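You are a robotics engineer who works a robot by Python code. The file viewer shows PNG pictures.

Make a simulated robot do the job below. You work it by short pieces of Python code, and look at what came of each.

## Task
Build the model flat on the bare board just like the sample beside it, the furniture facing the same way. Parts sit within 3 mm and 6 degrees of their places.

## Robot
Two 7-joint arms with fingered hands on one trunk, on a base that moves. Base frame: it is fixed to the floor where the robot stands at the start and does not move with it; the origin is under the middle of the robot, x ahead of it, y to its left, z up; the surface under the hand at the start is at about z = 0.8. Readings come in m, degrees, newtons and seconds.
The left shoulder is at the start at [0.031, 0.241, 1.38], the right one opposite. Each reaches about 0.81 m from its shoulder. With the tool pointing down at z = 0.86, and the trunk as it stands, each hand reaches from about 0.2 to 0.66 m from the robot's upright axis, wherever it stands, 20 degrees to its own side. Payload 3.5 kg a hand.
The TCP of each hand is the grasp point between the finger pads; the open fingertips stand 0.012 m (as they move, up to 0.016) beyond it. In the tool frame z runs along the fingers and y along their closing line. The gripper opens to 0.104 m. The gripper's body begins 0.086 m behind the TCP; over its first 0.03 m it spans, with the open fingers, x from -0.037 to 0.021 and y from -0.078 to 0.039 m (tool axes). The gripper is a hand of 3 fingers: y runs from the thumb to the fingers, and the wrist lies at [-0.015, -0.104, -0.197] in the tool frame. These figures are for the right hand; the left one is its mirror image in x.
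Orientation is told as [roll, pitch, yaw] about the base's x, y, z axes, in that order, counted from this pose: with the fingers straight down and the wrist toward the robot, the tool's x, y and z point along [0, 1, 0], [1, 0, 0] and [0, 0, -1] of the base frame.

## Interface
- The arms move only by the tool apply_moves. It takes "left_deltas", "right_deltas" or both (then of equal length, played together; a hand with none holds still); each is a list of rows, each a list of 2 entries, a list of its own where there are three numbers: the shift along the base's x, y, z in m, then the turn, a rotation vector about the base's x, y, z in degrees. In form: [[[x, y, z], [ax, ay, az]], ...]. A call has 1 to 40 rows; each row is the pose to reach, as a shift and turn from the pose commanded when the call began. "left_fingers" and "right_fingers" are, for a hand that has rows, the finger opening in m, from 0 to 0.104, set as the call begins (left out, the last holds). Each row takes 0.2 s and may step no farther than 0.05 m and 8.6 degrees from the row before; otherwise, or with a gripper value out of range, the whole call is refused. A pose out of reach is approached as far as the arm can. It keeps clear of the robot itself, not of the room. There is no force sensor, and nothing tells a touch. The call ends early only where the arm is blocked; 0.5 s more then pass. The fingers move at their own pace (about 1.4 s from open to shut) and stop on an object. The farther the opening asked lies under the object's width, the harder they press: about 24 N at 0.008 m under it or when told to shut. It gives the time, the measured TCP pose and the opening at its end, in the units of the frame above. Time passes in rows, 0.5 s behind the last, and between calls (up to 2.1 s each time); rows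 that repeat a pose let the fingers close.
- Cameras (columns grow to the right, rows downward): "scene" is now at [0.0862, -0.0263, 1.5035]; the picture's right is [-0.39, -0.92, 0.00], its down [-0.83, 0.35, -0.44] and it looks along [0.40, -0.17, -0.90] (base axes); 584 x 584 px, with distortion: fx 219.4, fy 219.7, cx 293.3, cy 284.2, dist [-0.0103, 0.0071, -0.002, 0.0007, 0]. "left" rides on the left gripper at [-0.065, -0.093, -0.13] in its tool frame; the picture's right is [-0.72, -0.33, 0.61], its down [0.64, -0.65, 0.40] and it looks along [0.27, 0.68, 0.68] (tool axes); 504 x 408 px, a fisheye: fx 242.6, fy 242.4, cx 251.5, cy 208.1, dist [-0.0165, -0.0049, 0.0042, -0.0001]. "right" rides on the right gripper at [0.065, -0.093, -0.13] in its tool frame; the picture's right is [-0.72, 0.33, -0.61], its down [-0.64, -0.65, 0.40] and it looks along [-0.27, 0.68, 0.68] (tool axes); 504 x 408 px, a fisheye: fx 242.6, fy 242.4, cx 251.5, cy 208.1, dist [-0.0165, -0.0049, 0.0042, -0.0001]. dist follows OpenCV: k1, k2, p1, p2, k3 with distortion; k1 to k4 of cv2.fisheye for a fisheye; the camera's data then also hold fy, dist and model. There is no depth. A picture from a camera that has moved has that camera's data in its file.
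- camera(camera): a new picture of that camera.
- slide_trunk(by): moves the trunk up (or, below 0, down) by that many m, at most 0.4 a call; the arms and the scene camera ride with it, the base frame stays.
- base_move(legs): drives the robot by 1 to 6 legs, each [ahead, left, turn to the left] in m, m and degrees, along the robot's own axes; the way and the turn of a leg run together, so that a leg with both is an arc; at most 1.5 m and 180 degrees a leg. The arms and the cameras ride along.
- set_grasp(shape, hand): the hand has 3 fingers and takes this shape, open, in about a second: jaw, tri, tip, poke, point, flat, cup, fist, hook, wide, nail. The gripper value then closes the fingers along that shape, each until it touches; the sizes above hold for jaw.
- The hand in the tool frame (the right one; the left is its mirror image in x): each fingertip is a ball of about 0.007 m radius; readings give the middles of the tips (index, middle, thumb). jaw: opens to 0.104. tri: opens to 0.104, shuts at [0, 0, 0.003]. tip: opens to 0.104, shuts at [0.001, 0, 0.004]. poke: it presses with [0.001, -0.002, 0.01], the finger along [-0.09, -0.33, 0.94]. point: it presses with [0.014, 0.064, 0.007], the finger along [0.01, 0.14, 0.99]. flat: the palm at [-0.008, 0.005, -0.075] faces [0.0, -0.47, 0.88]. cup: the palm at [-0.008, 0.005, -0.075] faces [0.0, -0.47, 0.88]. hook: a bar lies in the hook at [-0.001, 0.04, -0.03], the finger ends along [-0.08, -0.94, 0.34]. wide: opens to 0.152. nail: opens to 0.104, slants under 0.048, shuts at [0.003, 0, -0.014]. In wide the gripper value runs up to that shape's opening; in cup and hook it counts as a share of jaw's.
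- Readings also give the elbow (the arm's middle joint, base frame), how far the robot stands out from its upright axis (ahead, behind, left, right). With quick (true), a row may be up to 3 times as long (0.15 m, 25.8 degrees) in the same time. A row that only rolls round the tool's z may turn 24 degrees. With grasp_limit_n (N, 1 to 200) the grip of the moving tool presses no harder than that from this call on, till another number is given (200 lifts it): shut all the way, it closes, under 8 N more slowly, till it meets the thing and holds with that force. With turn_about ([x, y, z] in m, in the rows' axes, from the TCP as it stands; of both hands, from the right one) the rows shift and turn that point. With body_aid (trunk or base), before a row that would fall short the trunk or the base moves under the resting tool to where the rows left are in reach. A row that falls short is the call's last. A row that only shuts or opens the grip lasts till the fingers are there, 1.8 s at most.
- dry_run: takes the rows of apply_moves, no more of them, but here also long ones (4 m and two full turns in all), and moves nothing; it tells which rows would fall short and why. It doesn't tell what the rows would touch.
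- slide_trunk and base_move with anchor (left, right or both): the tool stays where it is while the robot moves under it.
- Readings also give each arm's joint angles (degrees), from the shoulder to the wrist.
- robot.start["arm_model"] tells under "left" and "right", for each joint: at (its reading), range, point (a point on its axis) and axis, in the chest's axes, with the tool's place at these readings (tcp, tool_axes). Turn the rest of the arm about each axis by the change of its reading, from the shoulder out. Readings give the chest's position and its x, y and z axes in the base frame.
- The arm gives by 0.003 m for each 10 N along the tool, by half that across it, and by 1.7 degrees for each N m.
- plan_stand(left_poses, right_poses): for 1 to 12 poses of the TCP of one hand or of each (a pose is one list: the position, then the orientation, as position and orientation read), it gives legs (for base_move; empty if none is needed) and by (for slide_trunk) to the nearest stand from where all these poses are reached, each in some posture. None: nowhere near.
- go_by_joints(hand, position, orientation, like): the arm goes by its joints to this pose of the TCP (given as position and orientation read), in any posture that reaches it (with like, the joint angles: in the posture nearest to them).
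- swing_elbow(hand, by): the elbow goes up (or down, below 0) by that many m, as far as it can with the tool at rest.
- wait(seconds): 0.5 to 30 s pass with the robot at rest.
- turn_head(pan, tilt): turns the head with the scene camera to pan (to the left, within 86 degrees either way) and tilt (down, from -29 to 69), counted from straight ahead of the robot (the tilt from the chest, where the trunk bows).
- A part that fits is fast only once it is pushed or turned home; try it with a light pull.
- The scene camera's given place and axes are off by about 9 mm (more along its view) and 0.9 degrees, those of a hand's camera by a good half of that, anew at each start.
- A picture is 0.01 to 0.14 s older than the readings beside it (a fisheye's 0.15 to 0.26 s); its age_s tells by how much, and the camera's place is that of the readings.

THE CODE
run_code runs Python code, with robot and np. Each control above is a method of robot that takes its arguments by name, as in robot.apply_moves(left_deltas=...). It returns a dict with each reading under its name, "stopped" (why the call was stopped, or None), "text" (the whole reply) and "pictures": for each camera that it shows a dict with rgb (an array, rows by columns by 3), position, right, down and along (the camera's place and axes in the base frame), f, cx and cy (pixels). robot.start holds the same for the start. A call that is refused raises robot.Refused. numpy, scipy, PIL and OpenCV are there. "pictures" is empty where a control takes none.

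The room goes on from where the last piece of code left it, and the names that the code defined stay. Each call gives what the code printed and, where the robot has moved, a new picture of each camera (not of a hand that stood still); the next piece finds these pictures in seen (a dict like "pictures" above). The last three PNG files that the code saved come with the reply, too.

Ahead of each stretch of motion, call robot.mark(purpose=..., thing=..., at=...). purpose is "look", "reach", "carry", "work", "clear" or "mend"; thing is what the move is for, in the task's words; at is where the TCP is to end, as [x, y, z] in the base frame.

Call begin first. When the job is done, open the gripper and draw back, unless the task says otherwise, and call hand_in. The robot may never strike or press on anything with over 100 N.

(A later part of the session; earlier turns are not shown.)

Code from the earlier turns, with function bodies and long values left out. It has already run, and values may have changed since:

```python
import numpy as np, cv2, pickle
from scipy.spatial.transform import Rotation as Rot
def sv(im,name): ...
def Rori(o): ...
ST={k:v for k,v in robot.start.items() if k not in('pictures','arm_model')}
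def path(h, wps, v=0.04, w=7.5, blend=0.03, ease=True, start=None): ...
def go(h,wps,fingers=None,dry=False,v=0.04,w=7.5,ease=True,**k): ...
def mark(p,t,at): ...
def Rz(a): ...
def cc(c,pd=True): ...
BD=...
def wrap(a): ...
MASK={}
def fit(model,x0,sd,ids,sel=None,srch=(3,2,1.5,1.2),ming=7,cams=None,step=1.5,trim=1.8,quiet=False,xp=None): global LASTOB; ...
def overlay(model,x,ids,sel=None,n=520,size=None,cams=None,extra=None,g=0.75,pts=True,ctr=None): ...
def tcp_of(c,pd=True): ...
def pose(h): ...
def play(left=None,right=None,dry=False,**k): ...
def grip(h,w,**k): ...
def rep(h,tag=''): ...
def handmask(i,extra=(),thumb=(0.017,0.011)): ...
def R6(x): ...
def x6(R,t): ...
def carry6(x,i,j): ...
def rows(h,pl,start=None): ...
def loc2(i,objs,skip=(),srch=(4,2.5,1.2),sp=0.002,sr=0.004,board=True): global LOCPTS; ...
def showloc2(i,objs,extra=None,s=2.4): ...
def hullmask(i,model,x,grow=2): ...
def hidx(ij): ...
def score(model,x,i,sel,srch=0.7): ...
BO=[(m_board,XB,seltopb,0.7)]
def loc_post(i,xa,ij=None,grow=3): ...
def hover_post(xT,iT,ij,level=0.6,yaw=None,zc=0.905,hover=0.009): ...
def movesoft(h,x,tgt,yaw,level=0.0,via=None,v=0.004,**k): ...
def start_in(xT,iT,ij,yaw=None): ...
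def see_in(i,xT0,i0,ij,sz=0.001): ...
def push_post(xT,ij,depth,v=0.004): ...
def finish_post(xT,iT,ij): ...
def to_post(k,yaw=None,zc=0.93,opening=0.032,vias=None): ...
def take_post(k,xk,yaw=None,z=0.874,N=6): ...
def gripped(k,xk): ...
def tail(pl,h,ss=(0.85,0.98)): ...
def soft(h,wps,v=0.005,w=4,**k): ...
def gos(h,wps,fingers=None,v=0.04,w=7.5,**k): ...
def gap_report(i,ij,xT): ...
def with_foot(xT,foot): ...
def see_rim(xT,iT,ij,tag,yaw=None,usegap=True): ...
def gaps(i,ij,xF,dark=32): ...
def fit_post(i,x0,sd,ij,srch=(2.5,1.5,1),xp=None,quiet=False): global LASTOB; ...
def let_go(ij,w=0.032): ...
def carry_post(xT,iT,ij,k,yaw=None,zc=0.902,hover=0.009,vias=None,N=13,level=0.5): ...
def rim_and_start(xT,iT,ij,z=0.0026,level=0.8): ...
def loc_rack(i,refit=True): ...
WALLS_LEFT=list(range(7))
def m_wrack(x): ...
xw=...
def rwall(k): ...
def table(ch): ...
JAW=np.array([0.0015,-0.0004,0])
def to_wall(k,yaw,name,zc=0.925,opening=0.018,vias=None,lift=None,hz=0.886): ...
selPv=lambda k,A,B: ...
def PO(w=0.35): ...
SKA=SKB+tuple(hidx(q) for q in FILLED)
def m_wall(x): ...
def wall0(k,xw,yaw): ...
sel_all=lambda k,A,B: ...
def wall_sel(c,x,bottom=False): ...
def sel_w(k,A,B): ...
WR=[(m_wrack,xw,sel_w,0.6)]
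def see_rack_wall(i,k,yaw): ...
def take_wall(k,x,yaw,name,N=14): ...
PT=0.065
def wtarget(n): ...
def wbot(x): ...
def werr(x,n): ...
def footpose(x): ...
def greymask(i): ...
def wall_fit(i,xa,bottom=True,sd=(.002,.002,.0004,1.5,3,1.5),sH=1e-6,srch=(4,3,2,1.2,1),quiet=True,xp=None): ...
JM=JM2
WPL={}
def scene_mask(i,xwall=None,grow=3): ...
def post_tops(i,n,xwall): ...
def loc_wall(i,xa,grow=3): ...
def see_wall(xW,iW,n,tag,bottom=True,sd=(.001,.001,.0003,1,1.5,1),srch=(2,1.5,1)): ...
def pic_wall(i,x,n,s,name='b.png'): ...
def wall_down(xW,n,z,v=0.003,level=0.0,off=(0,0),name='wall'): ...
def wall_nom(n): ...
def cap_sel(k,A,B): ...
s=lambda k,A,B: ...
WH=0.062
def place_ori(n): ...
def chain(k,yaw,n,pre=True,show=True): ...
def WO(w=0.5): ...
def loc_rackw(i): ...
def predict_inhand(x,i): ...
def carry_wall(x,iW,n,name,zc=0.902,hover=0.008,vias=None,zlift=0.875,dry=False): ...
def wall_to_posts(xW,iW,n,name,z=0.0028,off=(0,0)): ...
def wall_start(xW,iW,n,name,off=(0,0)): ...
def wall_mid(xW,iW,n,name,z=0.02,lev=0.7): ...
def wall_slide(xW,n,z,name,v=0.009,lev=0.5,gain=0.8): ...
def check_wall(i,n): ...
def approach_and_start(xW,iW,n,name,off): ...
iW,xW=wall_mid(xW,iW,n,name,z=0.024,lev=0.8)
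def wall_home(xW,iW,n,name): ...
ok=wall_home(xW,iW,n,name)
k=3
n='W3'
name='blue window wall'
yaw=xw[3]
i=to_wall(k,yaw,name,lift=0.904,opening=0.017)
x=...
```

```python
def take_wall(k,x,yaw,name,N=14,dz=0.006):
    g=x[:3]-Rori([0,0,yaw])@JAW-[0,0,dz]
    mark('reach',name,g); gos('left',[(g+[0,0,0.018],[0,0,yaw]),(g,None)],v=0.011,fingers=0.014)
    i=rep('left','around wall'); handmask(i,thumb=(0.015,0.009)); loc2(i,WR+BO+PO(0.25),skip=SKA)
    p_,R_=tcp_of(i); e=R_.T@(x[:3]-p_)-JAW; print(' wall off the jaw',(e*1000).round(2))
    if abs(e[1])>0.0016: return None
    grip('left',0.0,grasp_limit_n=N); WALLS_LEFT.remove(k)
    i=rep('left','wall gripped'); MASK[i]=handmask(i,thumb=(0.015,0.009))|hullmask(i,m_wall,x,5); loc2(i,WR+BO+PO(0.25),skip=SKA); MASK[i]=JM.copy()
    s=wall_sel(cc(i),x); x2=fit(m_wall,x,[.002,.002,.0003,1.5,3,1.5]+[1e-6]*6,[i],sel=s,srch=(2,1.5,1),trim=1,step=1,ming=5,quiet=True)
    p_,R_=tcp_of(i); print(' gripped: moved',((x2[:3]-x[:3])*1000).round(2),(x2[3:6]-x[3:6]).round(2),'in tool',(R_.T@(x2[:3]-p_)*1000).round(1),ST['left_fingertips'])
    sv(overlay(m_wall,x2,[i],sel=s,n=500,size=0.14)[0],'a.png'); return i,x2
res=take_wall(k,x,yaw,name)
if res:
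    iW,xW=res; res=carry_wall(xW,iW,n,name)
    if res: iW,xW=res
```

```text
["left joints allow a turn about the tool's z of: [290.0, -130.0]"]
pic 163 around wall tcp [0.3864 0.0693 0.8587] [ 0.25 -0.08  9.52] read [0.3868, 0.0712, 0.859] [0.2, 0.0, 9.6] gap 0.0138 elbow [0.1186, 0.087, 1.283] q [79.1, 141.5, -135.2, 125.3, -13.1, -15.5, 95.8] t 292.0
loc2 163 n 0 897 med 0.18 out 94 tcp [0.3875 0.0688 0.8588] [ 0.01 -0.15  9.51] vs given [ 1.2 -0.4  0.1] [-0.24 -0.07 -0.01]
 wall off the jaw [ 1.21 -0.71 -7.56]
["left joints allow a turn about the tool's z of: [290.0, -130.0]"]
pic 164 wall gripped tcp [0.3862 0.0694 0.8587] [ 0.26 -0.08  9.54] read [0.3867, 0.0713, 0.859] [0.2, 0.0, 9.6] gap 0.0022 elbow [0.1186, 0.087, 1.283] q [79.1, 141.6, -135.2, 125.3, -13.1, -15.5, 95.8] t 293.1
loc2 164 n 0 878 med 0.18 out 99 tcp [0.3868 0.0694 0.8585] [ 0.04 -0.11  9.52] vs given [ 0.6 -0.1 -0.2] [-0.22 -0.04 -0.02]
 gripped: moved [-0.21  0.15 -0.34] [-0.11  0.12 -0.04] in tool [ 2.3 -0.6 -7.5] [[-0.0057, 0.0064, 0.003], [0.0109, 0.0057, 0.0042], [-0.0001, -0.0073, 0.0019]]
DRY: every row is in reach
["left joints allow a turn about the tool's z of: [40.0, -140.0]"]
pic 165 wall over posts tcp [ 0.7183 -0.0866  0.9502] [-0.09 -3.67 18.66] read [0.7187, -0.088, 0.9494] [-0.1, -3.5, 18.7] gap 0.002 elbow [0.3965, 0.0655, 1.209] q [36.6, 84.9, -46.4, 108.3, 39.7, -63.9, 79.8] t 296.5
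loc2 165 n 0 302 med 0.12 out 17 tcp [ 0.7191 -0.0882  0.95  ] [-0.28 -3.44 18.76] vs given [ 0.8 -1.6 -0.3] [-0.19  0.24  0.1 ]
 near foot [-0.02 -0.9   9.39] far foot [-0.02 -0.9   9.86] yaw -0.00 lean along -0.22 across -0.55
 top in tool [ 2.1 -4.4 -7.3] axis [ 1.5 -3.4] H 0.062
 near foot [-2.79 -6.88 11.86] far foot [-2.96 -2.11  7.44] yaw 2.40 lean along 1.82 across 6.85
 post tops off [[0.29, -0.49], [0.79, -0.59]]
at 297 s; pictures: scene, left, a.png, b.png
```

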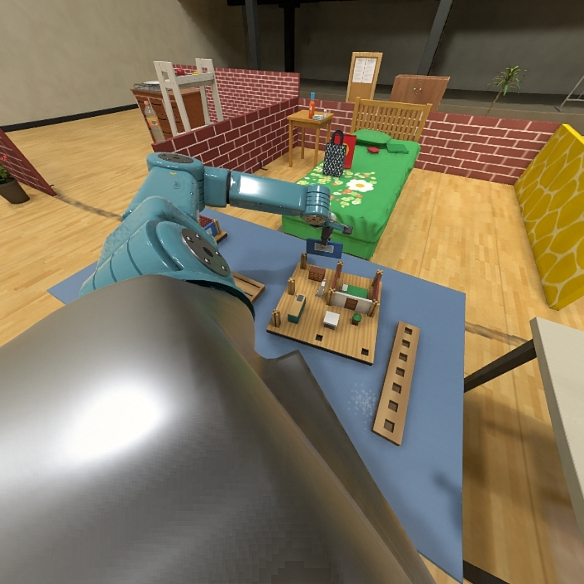

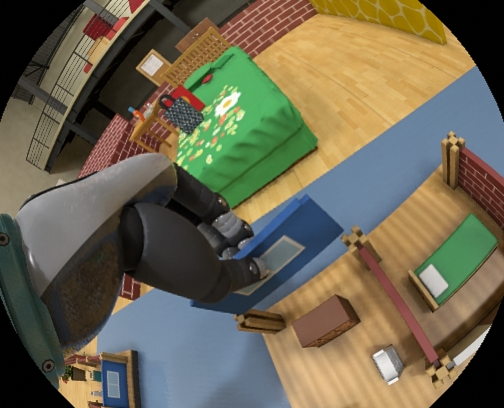

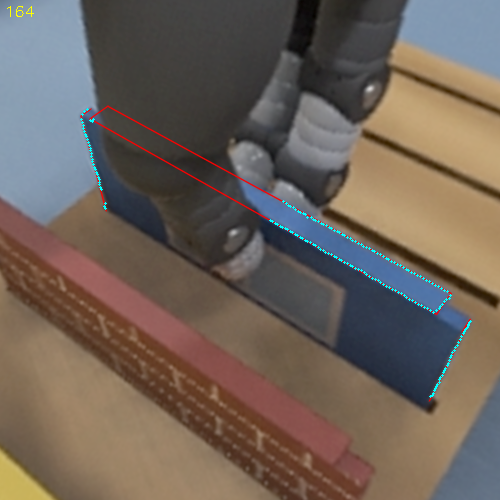

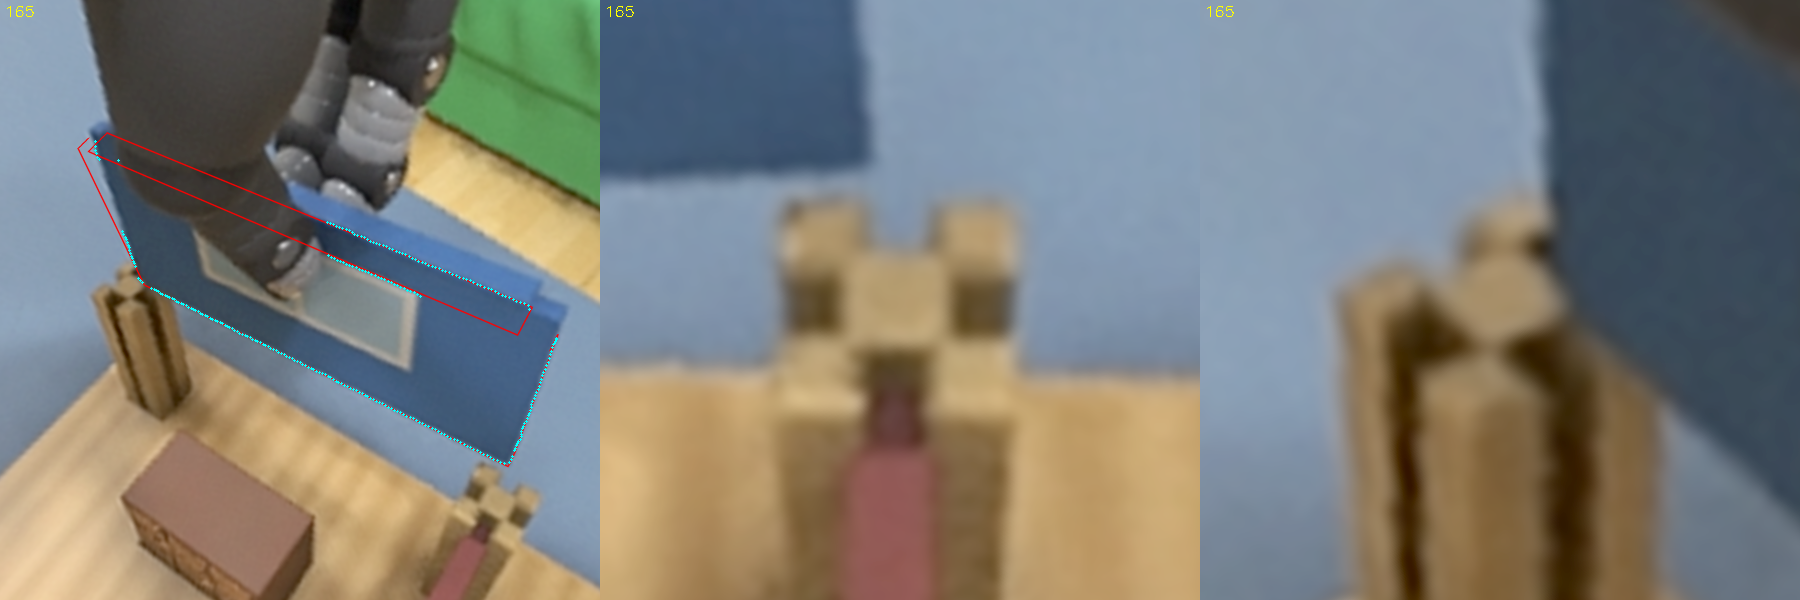

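```python
def wall_multi(i,xa):
    p_,R_=tcp_of(i); st=[]; top=xa[:3]
    for a in np.arange(-6,9.1,1.5):
        for b in (-3,-1.5,0,1.5,3):
            for dyaw in (-3,-1.5,0,1.5,3):
                z=R_@np.r_[np.radians([b,a]),-1]; z/=np.linalg.norm(z); R=Rot.align_vectors([z],[R6(xa)[:,2]])[0].as_matrix()@R6(xa)@Rz(dyaw)
                g=xa[:3]-R6(xa)[:,2]*0.01; st.append(np.r_[x6(R,g+z*0.01),xa[6:]])
    s=wall_sel(cc(i),xa,True); sc=np.array([score(m_wall,x,i,s,1.5) for x in st]); out=[]
    for j in np.argsort(-sc)[:5]:
        x=fit(m_wall,st[j],[.002,.002,.0004,1.5,3,1.5]+[1e-6]*6,[i],sel=s,srch=(2,1.5,1),trim=1.2,step=1,ming=6,quiet=True); out.append((score(m_wall,x,i,s,0.5),x))
    out.sort(key=lambda o:-o[0]); print(' scores',[o[0] for o in out]); return wall_fit(i,out[0][1],srch=(1.2,1))
xg_=np.r_[x[:]]; 
xa=carry6(np.r_[wall0(3,xw,xw[3])[:8],WH,wall0(3,xw,xw[3])[9:]],164,165)
xW,s=wall_multi(165,xa); iW=165; werr(xW,n); pic_wall(165,xW,n,s); print(ST['left_fingertips'])
```

```text
scores [219, 219, 219, 218, 218]
 top in tool [ 2.7  1.3 -9. ] axis [1.9 2.7] H 0.062
 near foot [-2.64 -5.78 13.66] far foot [-2.82 -1.08  8.94] yaw 2.25 lean along 2.22 across 0.74
[[-0.0043, 0.0061, 0.0019], [0.0099, 0.0059, 0.0044], [0.0003, -0.007, 0.0013]]
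at 297 s; pictures: b.png
```

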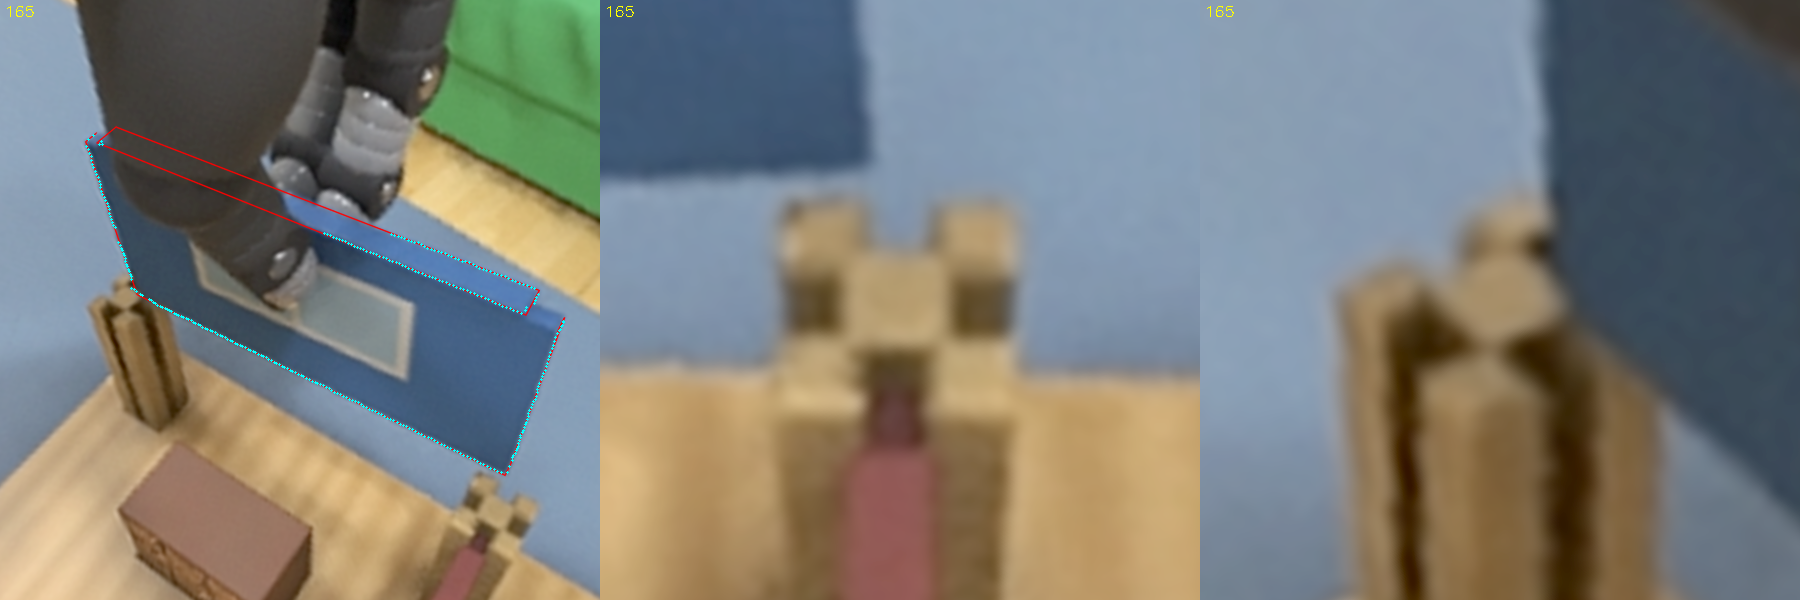

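```python
iW,xW,e=approach_and_start(xW,iW,n,name,(0.0003,-0.0003))
```

```text
["left joints allow a turn about the tool's z of: [40.0, -150.0]"]
pic 166 wall at posts tcp [ 0.7162 -0.0881  0.9398] [ 1.94 -2.85 16.98] read [0.7167, -0.0883, 0.9402] [1.9, -2.8, 16.9] gap 0.002 elbow [0.3964, 0.0646, 1.2026] q [36.6, 83.6, -46.8, 107.6, 39.3, -64.6, 77.1] t 297.4
loc2 166 n 0 327 med 0.12 out 33 tcp [ 0.7161 -0.0899  0.9408] [ 1.89 -2.76 16.9 ] vs given [-0.  -1.8  1.1] [-0.05  0.09 -0.08]
 near foot [-1.36 -0.06  2.27] far foot [-1.37  1.01  2.16] yaw 0.51 lean along 0.05 across 0.07
 top in tool [ 2.7  1.2 -9. ] axis [2.  2.7] H 0.062
 near foot [-1.41  0.05  2.37] far foot [-1.42  1.03  2.07] yaw 0.47 lean along 0.14 across 0.03
["left joints allow a turn about the tool's z of: [40.0, -150.0]"]
pic 167 wall at posts tcp [ 0.7148 -0.0874  0.9408] [ 1.97 -2.91 16.4 ] read [0.7156, -0.0847, 0.9412] [2.1, -2.8, 16.4] gap 0.002 elbow [0.3977, 0.0643, 1.2054] q [36.4, 84.2, -46.9, 107.5, 39.6, -63.6, 76.7] t 298.1
loc2 167 n 0 327 med 0.14 out 36 tcp [ 0.7158 -0.0872  0.9412] [ 1.83 -2.76 16.4 ] vs given [0.9 0.1 0.4] [-0.14  0.16  0.01]
 near foot [1.16 0.04 2.74] far foot [ 1.15 -0.02  2.31] yaw -0.03 lean along 0.20 across 0.03
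 top in tool [ 2.7  1.3 -9. ] axis [2.  2.7] H 0.062
 near foot [1.16 0.01 2.74] far foot [ 1.15 -0.04  2.28] yaw -0.02 lean along 0.22 across 0.04
["left joints allow a turn about the tool's z of: [40.0, -150.0]"]
pic 168 wall started tcp [ 0.7166 -0.0883  0.9303] [ 2.02 -2.88 16.39] read [0.717, -0.0874, 0.9312] [1.9, -2.7, 16.4] gap 0.0022 elbow [0.3981, 0.0616, 1.1961] q [35.8, 83.1, -47.3, 106.5, 38.3, -63.0, 77.2] t 299.6
loc2 168 n 0 332 med 0.11 out 20 tcp [ 0.717  -0.0885  0.9312] [ 1.93 -2.79 16.43] vs given [ 0.4 -0.3  0.9] [-0.09  0.1   0.04]
 near foot [-0.4  -0.8  -7.28] far foot [-0.4  -0.78 -7.55] yaw 0.01 lean along 0.13 across 0.07
 top in tool [ 2.7  1.3 -9. ] axis [1.9 2.9] H 0.062
 near foot [-0.27 -0.78 -7.5 ] far foot [-0.27 -0.58 -7.42] yaw 0.09 lean along -0.04 across -0.10
at 300 s; pictures: scene, left, a.png, b.png
```

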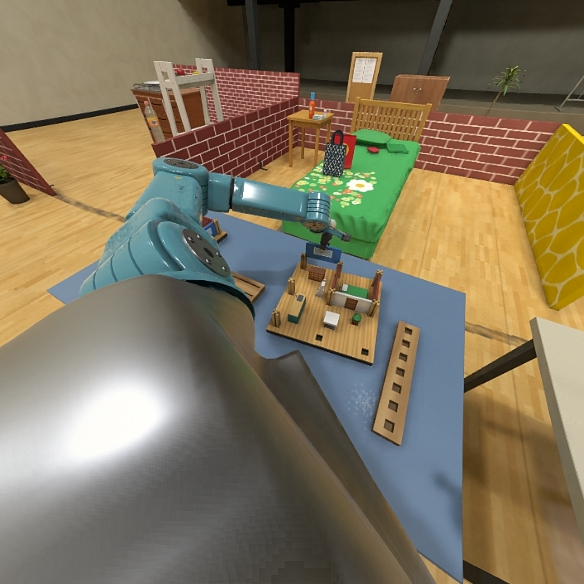

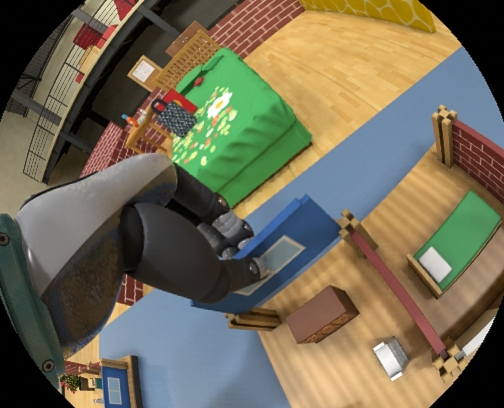

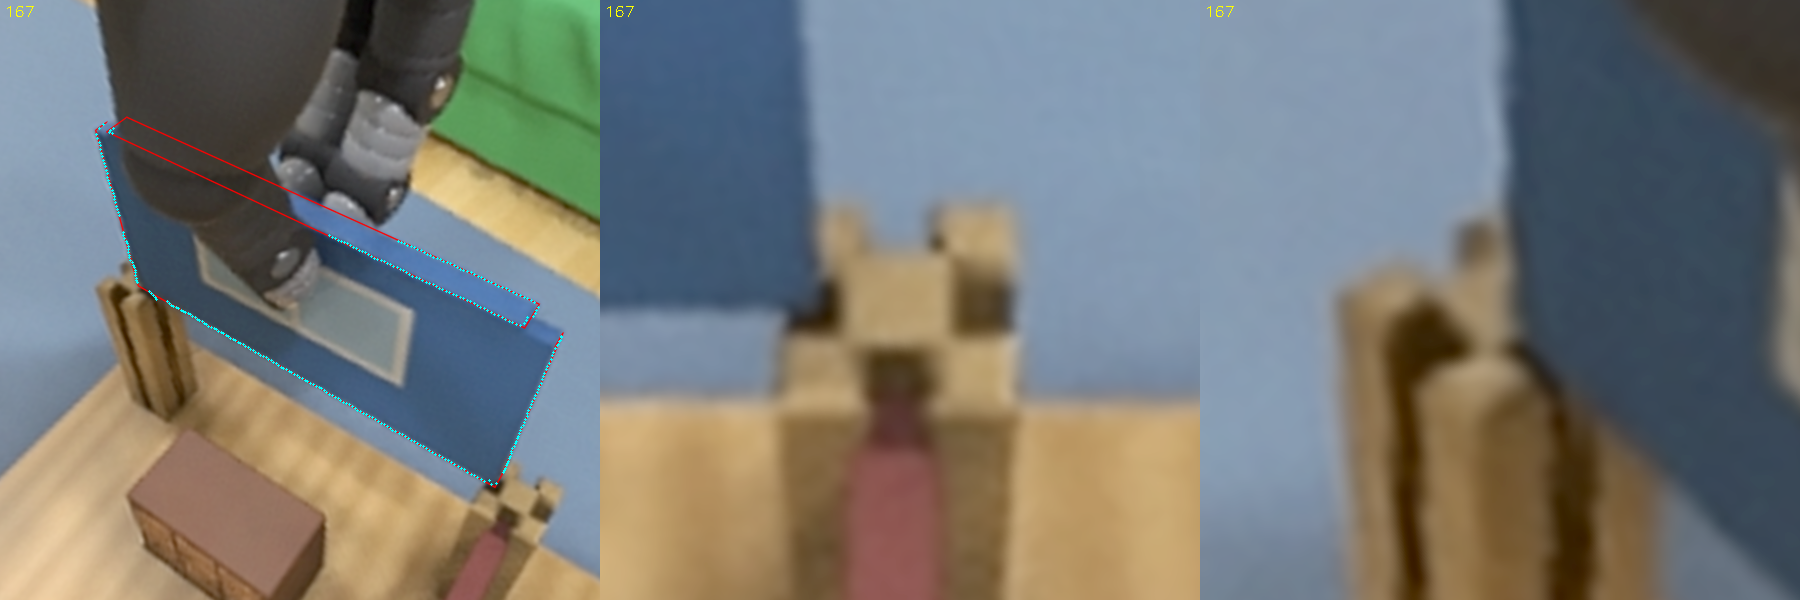

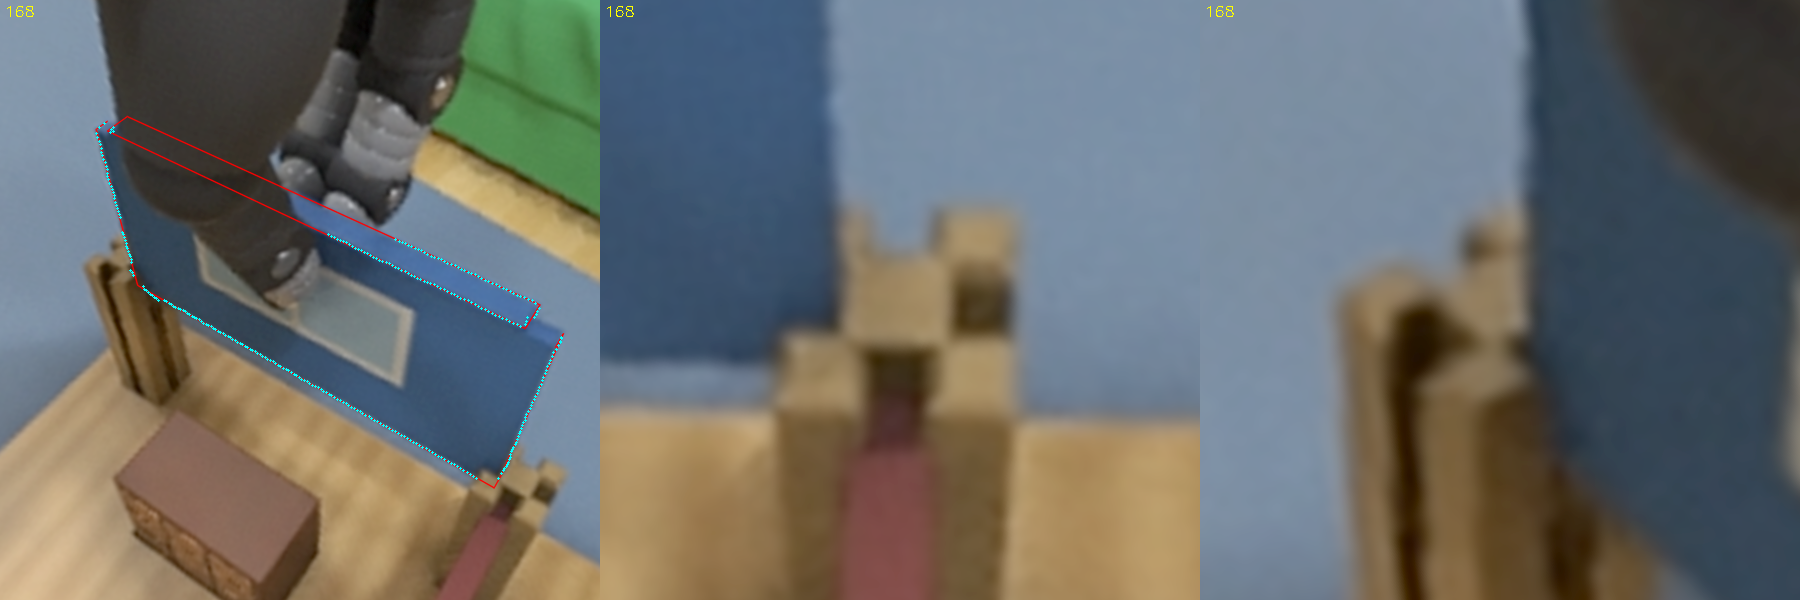

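```python
def wall_home(xW,iW,n,name,over=0.001,opening=0.016):
    wall_slide(xW,n,-over,name,v=0.009,lev=0.5,gain=0.6)
    i=rep('left','wall home'); loc_wall(i,carry6(xW,iW,i)); xa=carry6(xW,iW,i); print(' top above board (carried) %.1f'%((xa[2]-BD[2])*1000))
    s0=wall_sel(cc(i),xa,True); s=lambda k,A,B:s0(k,A,B) and abs(A[2]-B[2])<0.01
    x=fit(m_wall,xa,[.0007,.0005,.002,.3,.3,.3]+[1e-6]*6,[i],sel=s,srch=(2,1.5,1),trim=1.2,step=1,ming=6,quiet=True); print(' top above board (fit) %.1f'%((x[2]-BD[2])*1000),len(LASTOB[i]))
    if max(xa[2],x[2])-BD[2]>WH+0.0028 or len(LASTOB[i])<90: pic_wall(i,x,n,s); return False
    mark('clear',name,pose('left')[0]+[0,0,0.04]); grip('left',opening)
    i=rep('left','wall free'); x,s=check_wall(i,n); pic_wall(i,x,n,s,'a.png'); WPL[n]=wall_nom(n); return abs(x[2]-BD[2]-WH)<0.0025
ok=wall_home(xW,iW,n,name,over=0.0005,opening=0.014); print(ok)
for k_,yaw_,nn in ((2,10,'W2'),(2,-170,'W2'),(0,-170,'W1'),(2,-170,'W1'),(1,10,'W4')): chain(k_,yaw_,nn)
```

```text
slide [  0.2   0.5 -58. ]
["left joints allow a turn about the tool's z of: [30.0, -130.0]"]
pic 169 wall home tcp [ 0.7165 -0.0868  0.8731] [ 1.91 -3.02 16.44] read [0.7172, -0.087, 0.8739] [1.9, -2.9, 16.3] gap 0.0014 elbow [0.404, 0.0527, 1.1708] q [31.4, 78.1, -49.7, 101.0, 31.0, -58.0, 81.1] t 301.6
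loc2 169 n 0 328 med 0.13 out 39 tcp [ 0.7159 -0.0875  0.8744] [ 2.01 -3.17 16.45] vs given [-0.6 -0.7  1.3] [ 0.1  -0.16  0.02]
 top above board (carried) 62.7
 top above board (fit) 62.9 218
["left joints allow a turn about the tool's z of: [30.0, -130.0]"]
pic 170 wall free tcp [ 0.7165 -0.0853  0.8718] [ 1.96 -2.92 16.43] read [0.7159, -0.0873, 0.8724] [1.9, -2.9, 16.4] gap 0.0153 elbow [0.4005, 0.0506, 1.1673] q [31.4, 77.9, -49.8, 100.9, 30.9, -57.9, 81.1] t 302.8
loc2 170 n 0 284 med 0.16 out 42 tcp [ 0.7162 -0.0874  0.872 ] [ 2.13 -3.08 16.42] vs given [-0.3 -2.1  0.2] [ 0.17 -0.16 -0.01]
 wall top off (along, across, up) [ 0.33 -0.42  0.16]
True
2 10 W2 ok
2 -170 W2 ok
0 -170 W1 left hand would fall short: row 8 (row 8: joint 4 at its end (1 is at the shoulder); short by 0.188 m and 219.0 degrees; another posture of the arm reaches the last pose; with body_aid the robot looks for a place from which the rows are in reach)
left fingertips at the last pose, as now bent (base frame): [[0.509, -0.102, 0.866], [0.524, -0.097, 0.866], [0.506, -0.073, 0.866]]
2 -170 W1 left hand would fall short: row 8, 9, 10, 11 (row 8: joint 4, 6 at its end (1 is at the shoulder); short by 0.117 m and 186.0 degrees; another posture of the arm reaches the last pose; with body_aid the robot looks for a place from which the rows are in reach)
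left fingertips at the last pose, as now bent (base frame): [[0.509, -0.102, 0.866], [0.524, -0.097, 0.866], [0.506, -0.073, 0.866]]
1 10 W4 left hand would fall short: row 8, 9, 10, 11 (row 8: joint 4 at its end (1 is at the shoulder); short by 0.457 m and 10.0 degrees; another posture of the arm reaches the last pose; with body_aid the robot looks for a place from which the rows are in reach)
left fingertips at the last pose, as now bent (base frame): [[0.774, -0.209, 0.866], [0.769, -0.194, 0.866], [0.744, -0.212, 0.866]]
at 303 s; pictures: scene, left, a.png
```

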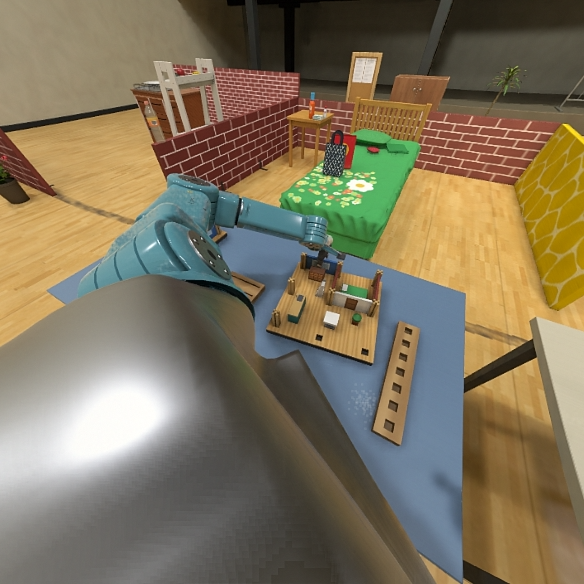

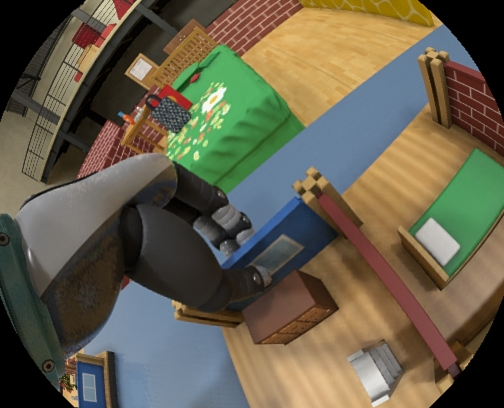

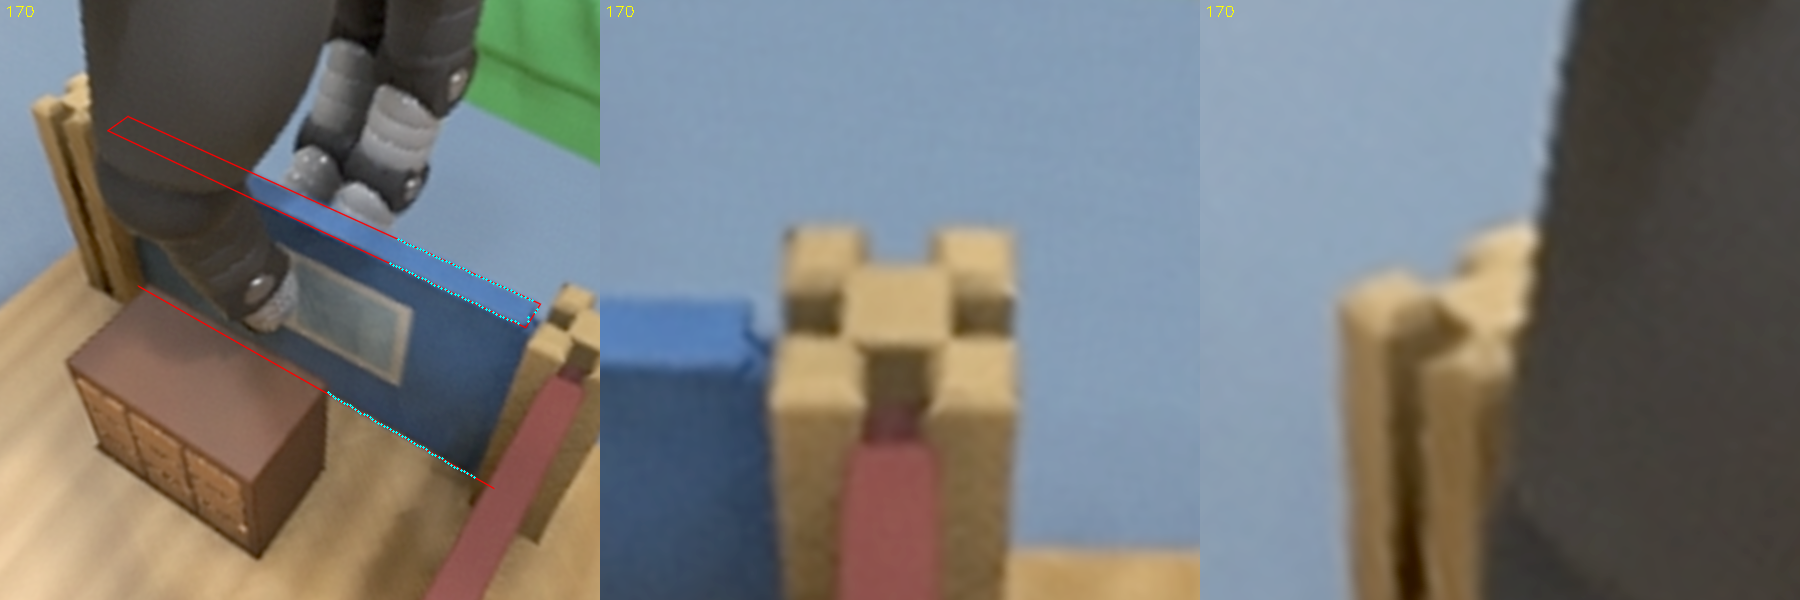

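```python
k=2; n='W2'; name='brick wall'; yaw=xw[3]
mark('clear','blue window wall',pose('left')[0]+[0,0,0.035])
i=to_wall(k,yaw,name,lift=0.904,opening=0.017)
if i:
    loc_rackw(i); x=see_rack_wall(i,k,yaw); sv(showloc2(i,WR+BO,s=1.6),'b.png'); chain(k,yaw,n,pre=False)
```

```text
DRY: every row is in reach
["left joints allow a turn about the tool's z of: [0.0, -40.0]"]
pic 171 over wall 2 tcp [0.3443 0.0639 0.8853] [-0.04  0.18  9.6 ] read [0.3439, 0.0633, 0.8882] [0.1, 0.2, 9.7] gap 0.0173 elbow [0.1321, 0.0721, 1.3432] q [63.4, 142.6, -135.3, 130.8, -54.5, -19.1, 139.4] t 305.9
loc2 171 n 12 872 med 0.15 out 88 tcp [0.3441 0.0625 0.8868] [-0.24 -0.09  9.49] vs given [-0.2 -1.4  1.6] [-0.2  -0.27 -0.11]
 wall 2 off [ 0.11 -0.29 -0.06] [0.32 0.46 0.98]
2 9.862095929666673 W2 ok
at 306 s; pictures: scene, left, b.png
```

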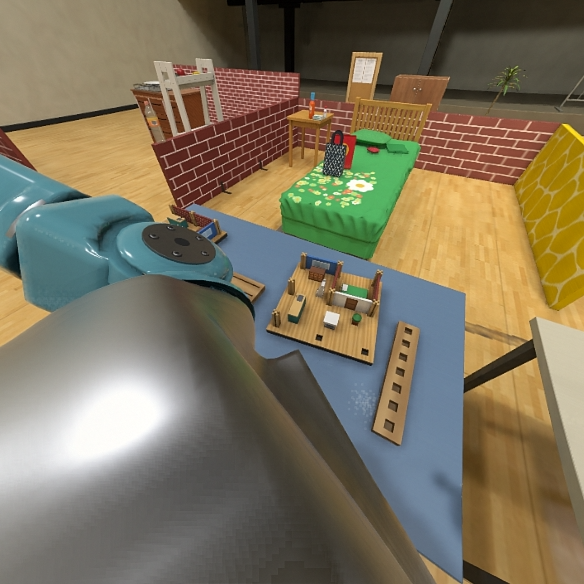

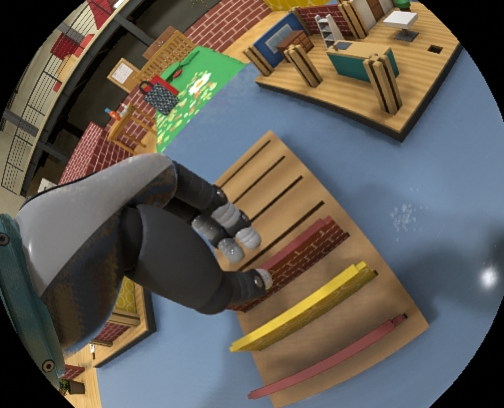

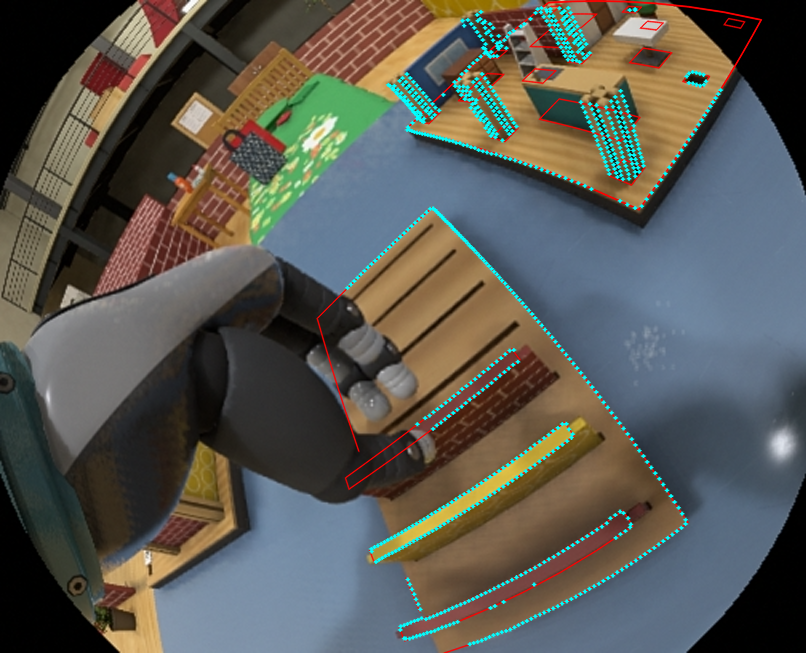

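```python
def carry_wall(x,iW,n,name,zc=0.902,hover=0.008,vias=None,zlift=0.875,dry=False):
    t,yw=wtarget(n); p_,R_=pose('left'); xp=predict_inhand(x,iW); x=footpose(xp)
    dy=wrap(yw-x[3]); dy=dy if abs(dy)<=135 else wrap(dy+180)
    D=Rz(dy)@Rot.from_rotvec([-x[4],-x[5],0],degrees=True).as_matrix(); f=lambda q:np.array(q)+D@(p_-x[:3])
    d=(t-x[:3])*[1,1,0]; u=d/np.linalg.norm(d); dz=zc-x[2]; zl=zlift-x[2]
    mid=vias if vias is not None else [(p_+[0,0,dz]+u*0.04,None)]
    wp=[(p_+[0,0,0.02],None,0.010),(p_+[0,0,zl],None,0.035)]+mid+[(f(t*[1,1,0]+[0,0,zc+0.004]-u*0.02),D@R_),(f(t*[1,1,0]+[0,0,zc]),None,0.03),(f(t+[0,0,PT+hover]),None,0.012)]
    r=go('left',wp+[(f(t+[0,0,0.03]),None),(f(t-[0,0,0.006]),None)],dry=True,w=8.2,v=0.045)
    if not r['text'].startswith('every') or dry: print(r['text'][:700]); return None
    mark('carry',name,f(t+[0,0,PT+hover])); 
    play(left=rows('left',tail(path('left',wp,w=8.2,v=0.045),'left',(0.85,0.98))))
    i=rep('left','wall over posts'); loc_wall(i,carry6(xp,iW,i),6); xa=carry6(xp,iW,i); werr(xa,n)
    x,s=wall_multi(i,xa); werr(x,n); pic_wall(i,x,n,s); post_tops(i,n,x); return i,x
LEAN=np.array([0,3.7])
res=take_wall(k,x,yaw,name,dz=0.007)
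if res:
    iW,xW=res; res=carry_wall(xW,iW,n,name)
    if res: iW,xW=res
```

```text
["left joints allow a turn about the tool's z of: [10.0, -130.0]"]
pic 172 around wall tcp [0.3459 0.0639 0.8594] [ 0.07  0.08 10.03] read [0.3461, 0.0644, 0.86] [0.0, 0.2, 9.9] gap 0.0126 elbow [0.146, 0.0852, 1.3152] q [68.0, 137.9, -140.6, 127.5, -53.2, -22.8, 137.8] t 307.3
loc2 172 n 4 840 med 0.15 out 85 tcp [0.3469 0.0626 0.8584] [-0.14 -0.04  9.92] vs given [ 1.  -1.4 -1. ] [-0.22 -0.12 -0.11]
 wall off the jaw [ 0.11 -1.54 -7.99]
["left joints allow a turn about the tool's z of: [10.0, -130.0]"]
pic 173 wall gripped tcp [0.3454 0.0641 0.8591] [ 0.09  0.11 10.06] read [0.3456, 0.0646, 0.8598] [0.1, 0.2, 10.0] gap 0.0 elbow [0.146, 0.0852, 1.3152] q [68.1, 137.9, -140.7, 127.4, -53.2, -22.8, 137.8] t 308.5
loc2 173 n 4 832 med 0.15 out 79 tcp [0.3463 0.0626 0.8583] [-0.12  0.04  9.95] vs given [ 0.9 -1.5 -0.8] [-0.21 -0.08 -0.11]
 gripped: moved [2.32 0.81 0.04] [-0.19 -1.14  1.16] in tool [ 1.9  1.1 -8.1] [[-0.0054, 0.0054, 0.0036], [0.0106, 0.007, 0.0035], [-0.0003, -0.0073, 0.0033]]
DRY: every row is in reach
["left joints allow a turn about the tool's z of: [300.0, -40.0]"]
pic 174 wall over posts tcp [ 0.6326 -0.045   0.9463] [  0.49  -3.34 -71.  ] read [0.6319, -0.0456, 0.9474] [0.4, -3.4, -71.0] gap 0.0 elbow [0.3443, 0.0943, 1.2365] q [85.3, 98.1, -100.6, 86.3, -43.9, 54.3, 98.9] t 312.4
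loc2 174 n 26 521 med 0.15 out 49 tcp [ 0.6318 -0.0453  0.9481] [  0.23  -3.37 -71.18] vs given [-0.8 -0.3  1.8] [-0.25 -0.03 -0.18]
 near foot [1.1  0.67 8.21] far foot [1.09 0.2  8.7 ] yaw -0.22 lean along -0.23 across -0.32
 scores [211, 211, 211, 211, 211]
 top in tool [ 2.   1.3 -7.7] axis [1.5 3.1] H 0.062
 near foot [-0.97 -0.02  9.48] far foot [-1.   -0.33  6.73] yaw -0.14 lean along 1.31 across 0.28
 post tops off [[0.25, -0.93], [0.68, -0.95]]
at 312 s; pictures: scene, left, a.png, b.png
```

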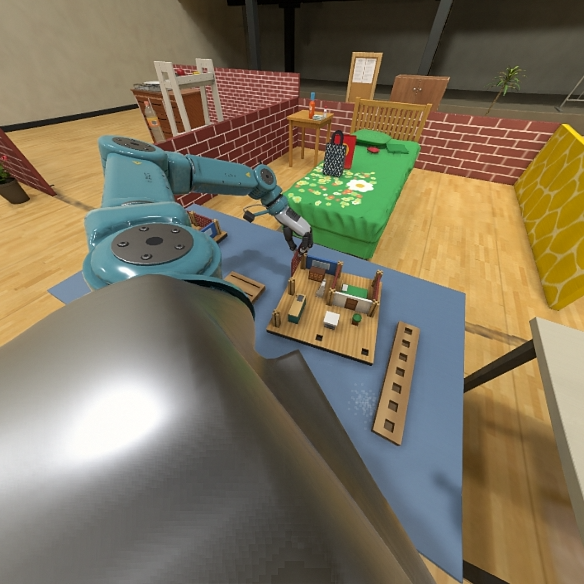

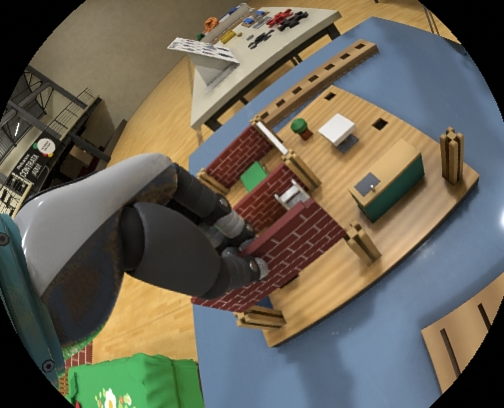

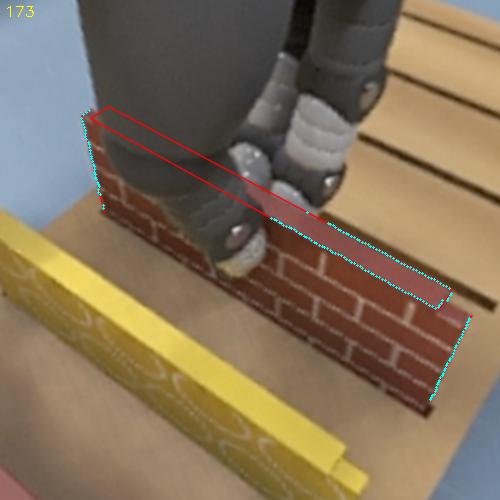

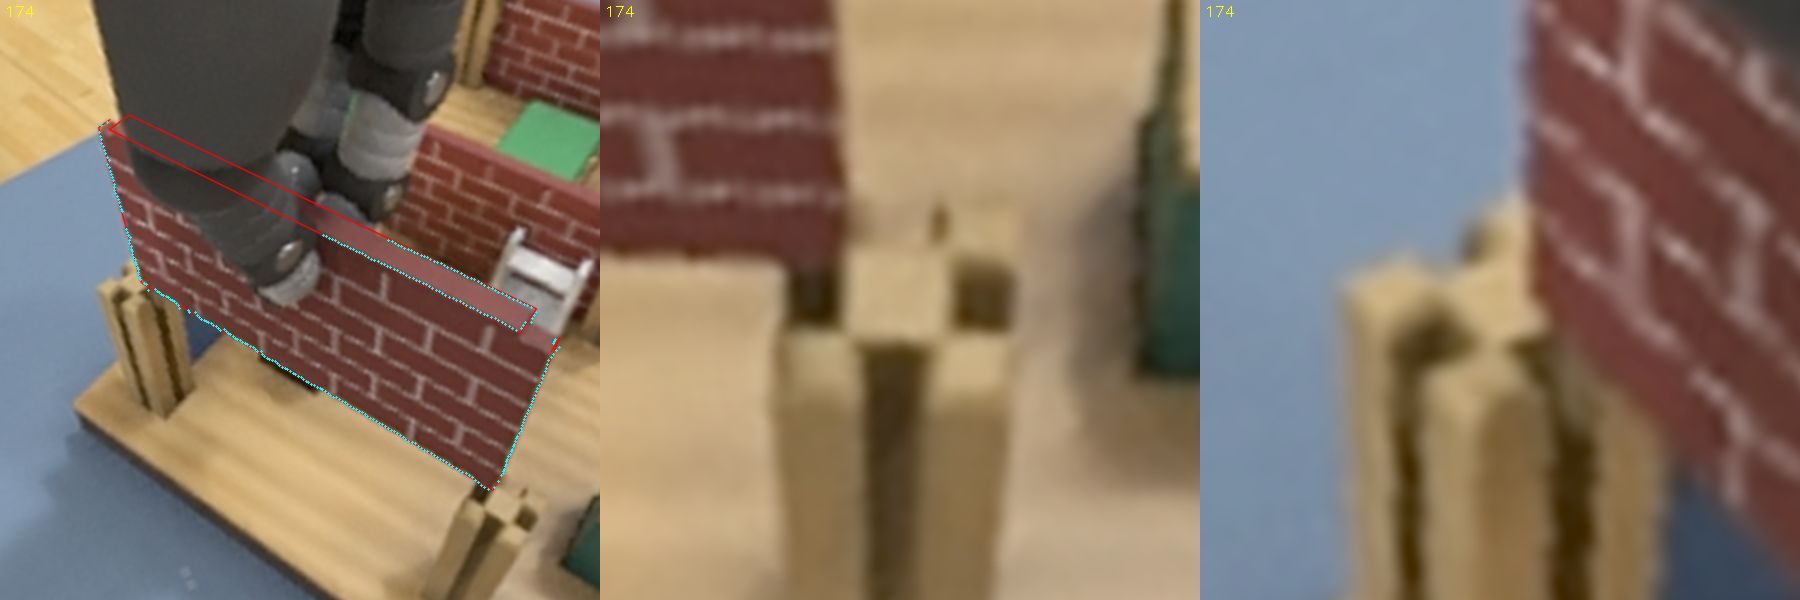

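```python
iW,xW,e=approach_and_start(xW,iW,n,name,(0.0003,-0.0005))
```

```text
["left joints allow a turn about the tool's z of: [300.0, -30.0]"]
pic 175 wall at posts tcp [ 0.6307 -0.0456  0.943 ] [  1.57  -3.04 -71.05] read [0.632, -0.0442, 0.9425] [1.6, -3.0, -71.1] gap 0.0 elbow [0.3445, 0.0936, 1.2357] q [84.8, 98.4, -101.1, 87.3, -44.4, 52.3, 98.5] t 313.3
loc2 175 n 23 552 med 0.15 out 60 tcp [ 0.6314 -0.0457  0.9432] [  1.19  -3.07 -71.12] vs given [ 0.7 -0.1  0.1] [-0.39 -0.03 -0.07]
 near foot [-0.58 -0.06  3.62] far foot [-0.58 -0.12  2.87] yaw -0.03 lean along 0.36 across -0.01
 top in tool [ 2.1  1.3 -7.7] axis [1.7 3.1] H 0.062
 near foot [-0.67 -0.03  3.78] far foot [-0.68 -0.07  2.7 ] yaw -0.02 lean along 0.52 across -0.00
["left joints allow a turn about the tool's z of: [300.0, -30.0]"]
pic 176 wall started tcp [ 0.6326 -0.0456  0.9325] [  1.51  -3.06 -71.1 ] read [0.6319, -0.045, 0.9336] [1.6, -3.0, -71.1] gap 0.0 elbow [0.3489, 0.0929, 1.2354] q [84.0, 97.5, -102.3, 86.6, -42.9, 50.9, 96.7] t 314.6
loc2 176 n 24 576 med 0.15 out 49 tcp [ 0.632  -0.046   0.9337] [  1.49  -2.96 -71.19] vs given [-0.6 -0.4  1.2] [-0.02  0.1  -0.09]
 near foot [ 0.1  -0.33 -6.  ] far foot [ 0.1  -0.48 -6.45] yaw -0.07 lean along 0.21 across -0.11
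 top in tool [ 1.8  1.2 -7.8] axis [0.4 2.7] H 0.062
 near foot [ 1.24 -1.49 -7.32] far foot [ 1.21  0.07 -5.03] yaw 0.74 lean along -1.09 across 0.24
at 315 s; pictures: scene, left, a.png, b.png
```

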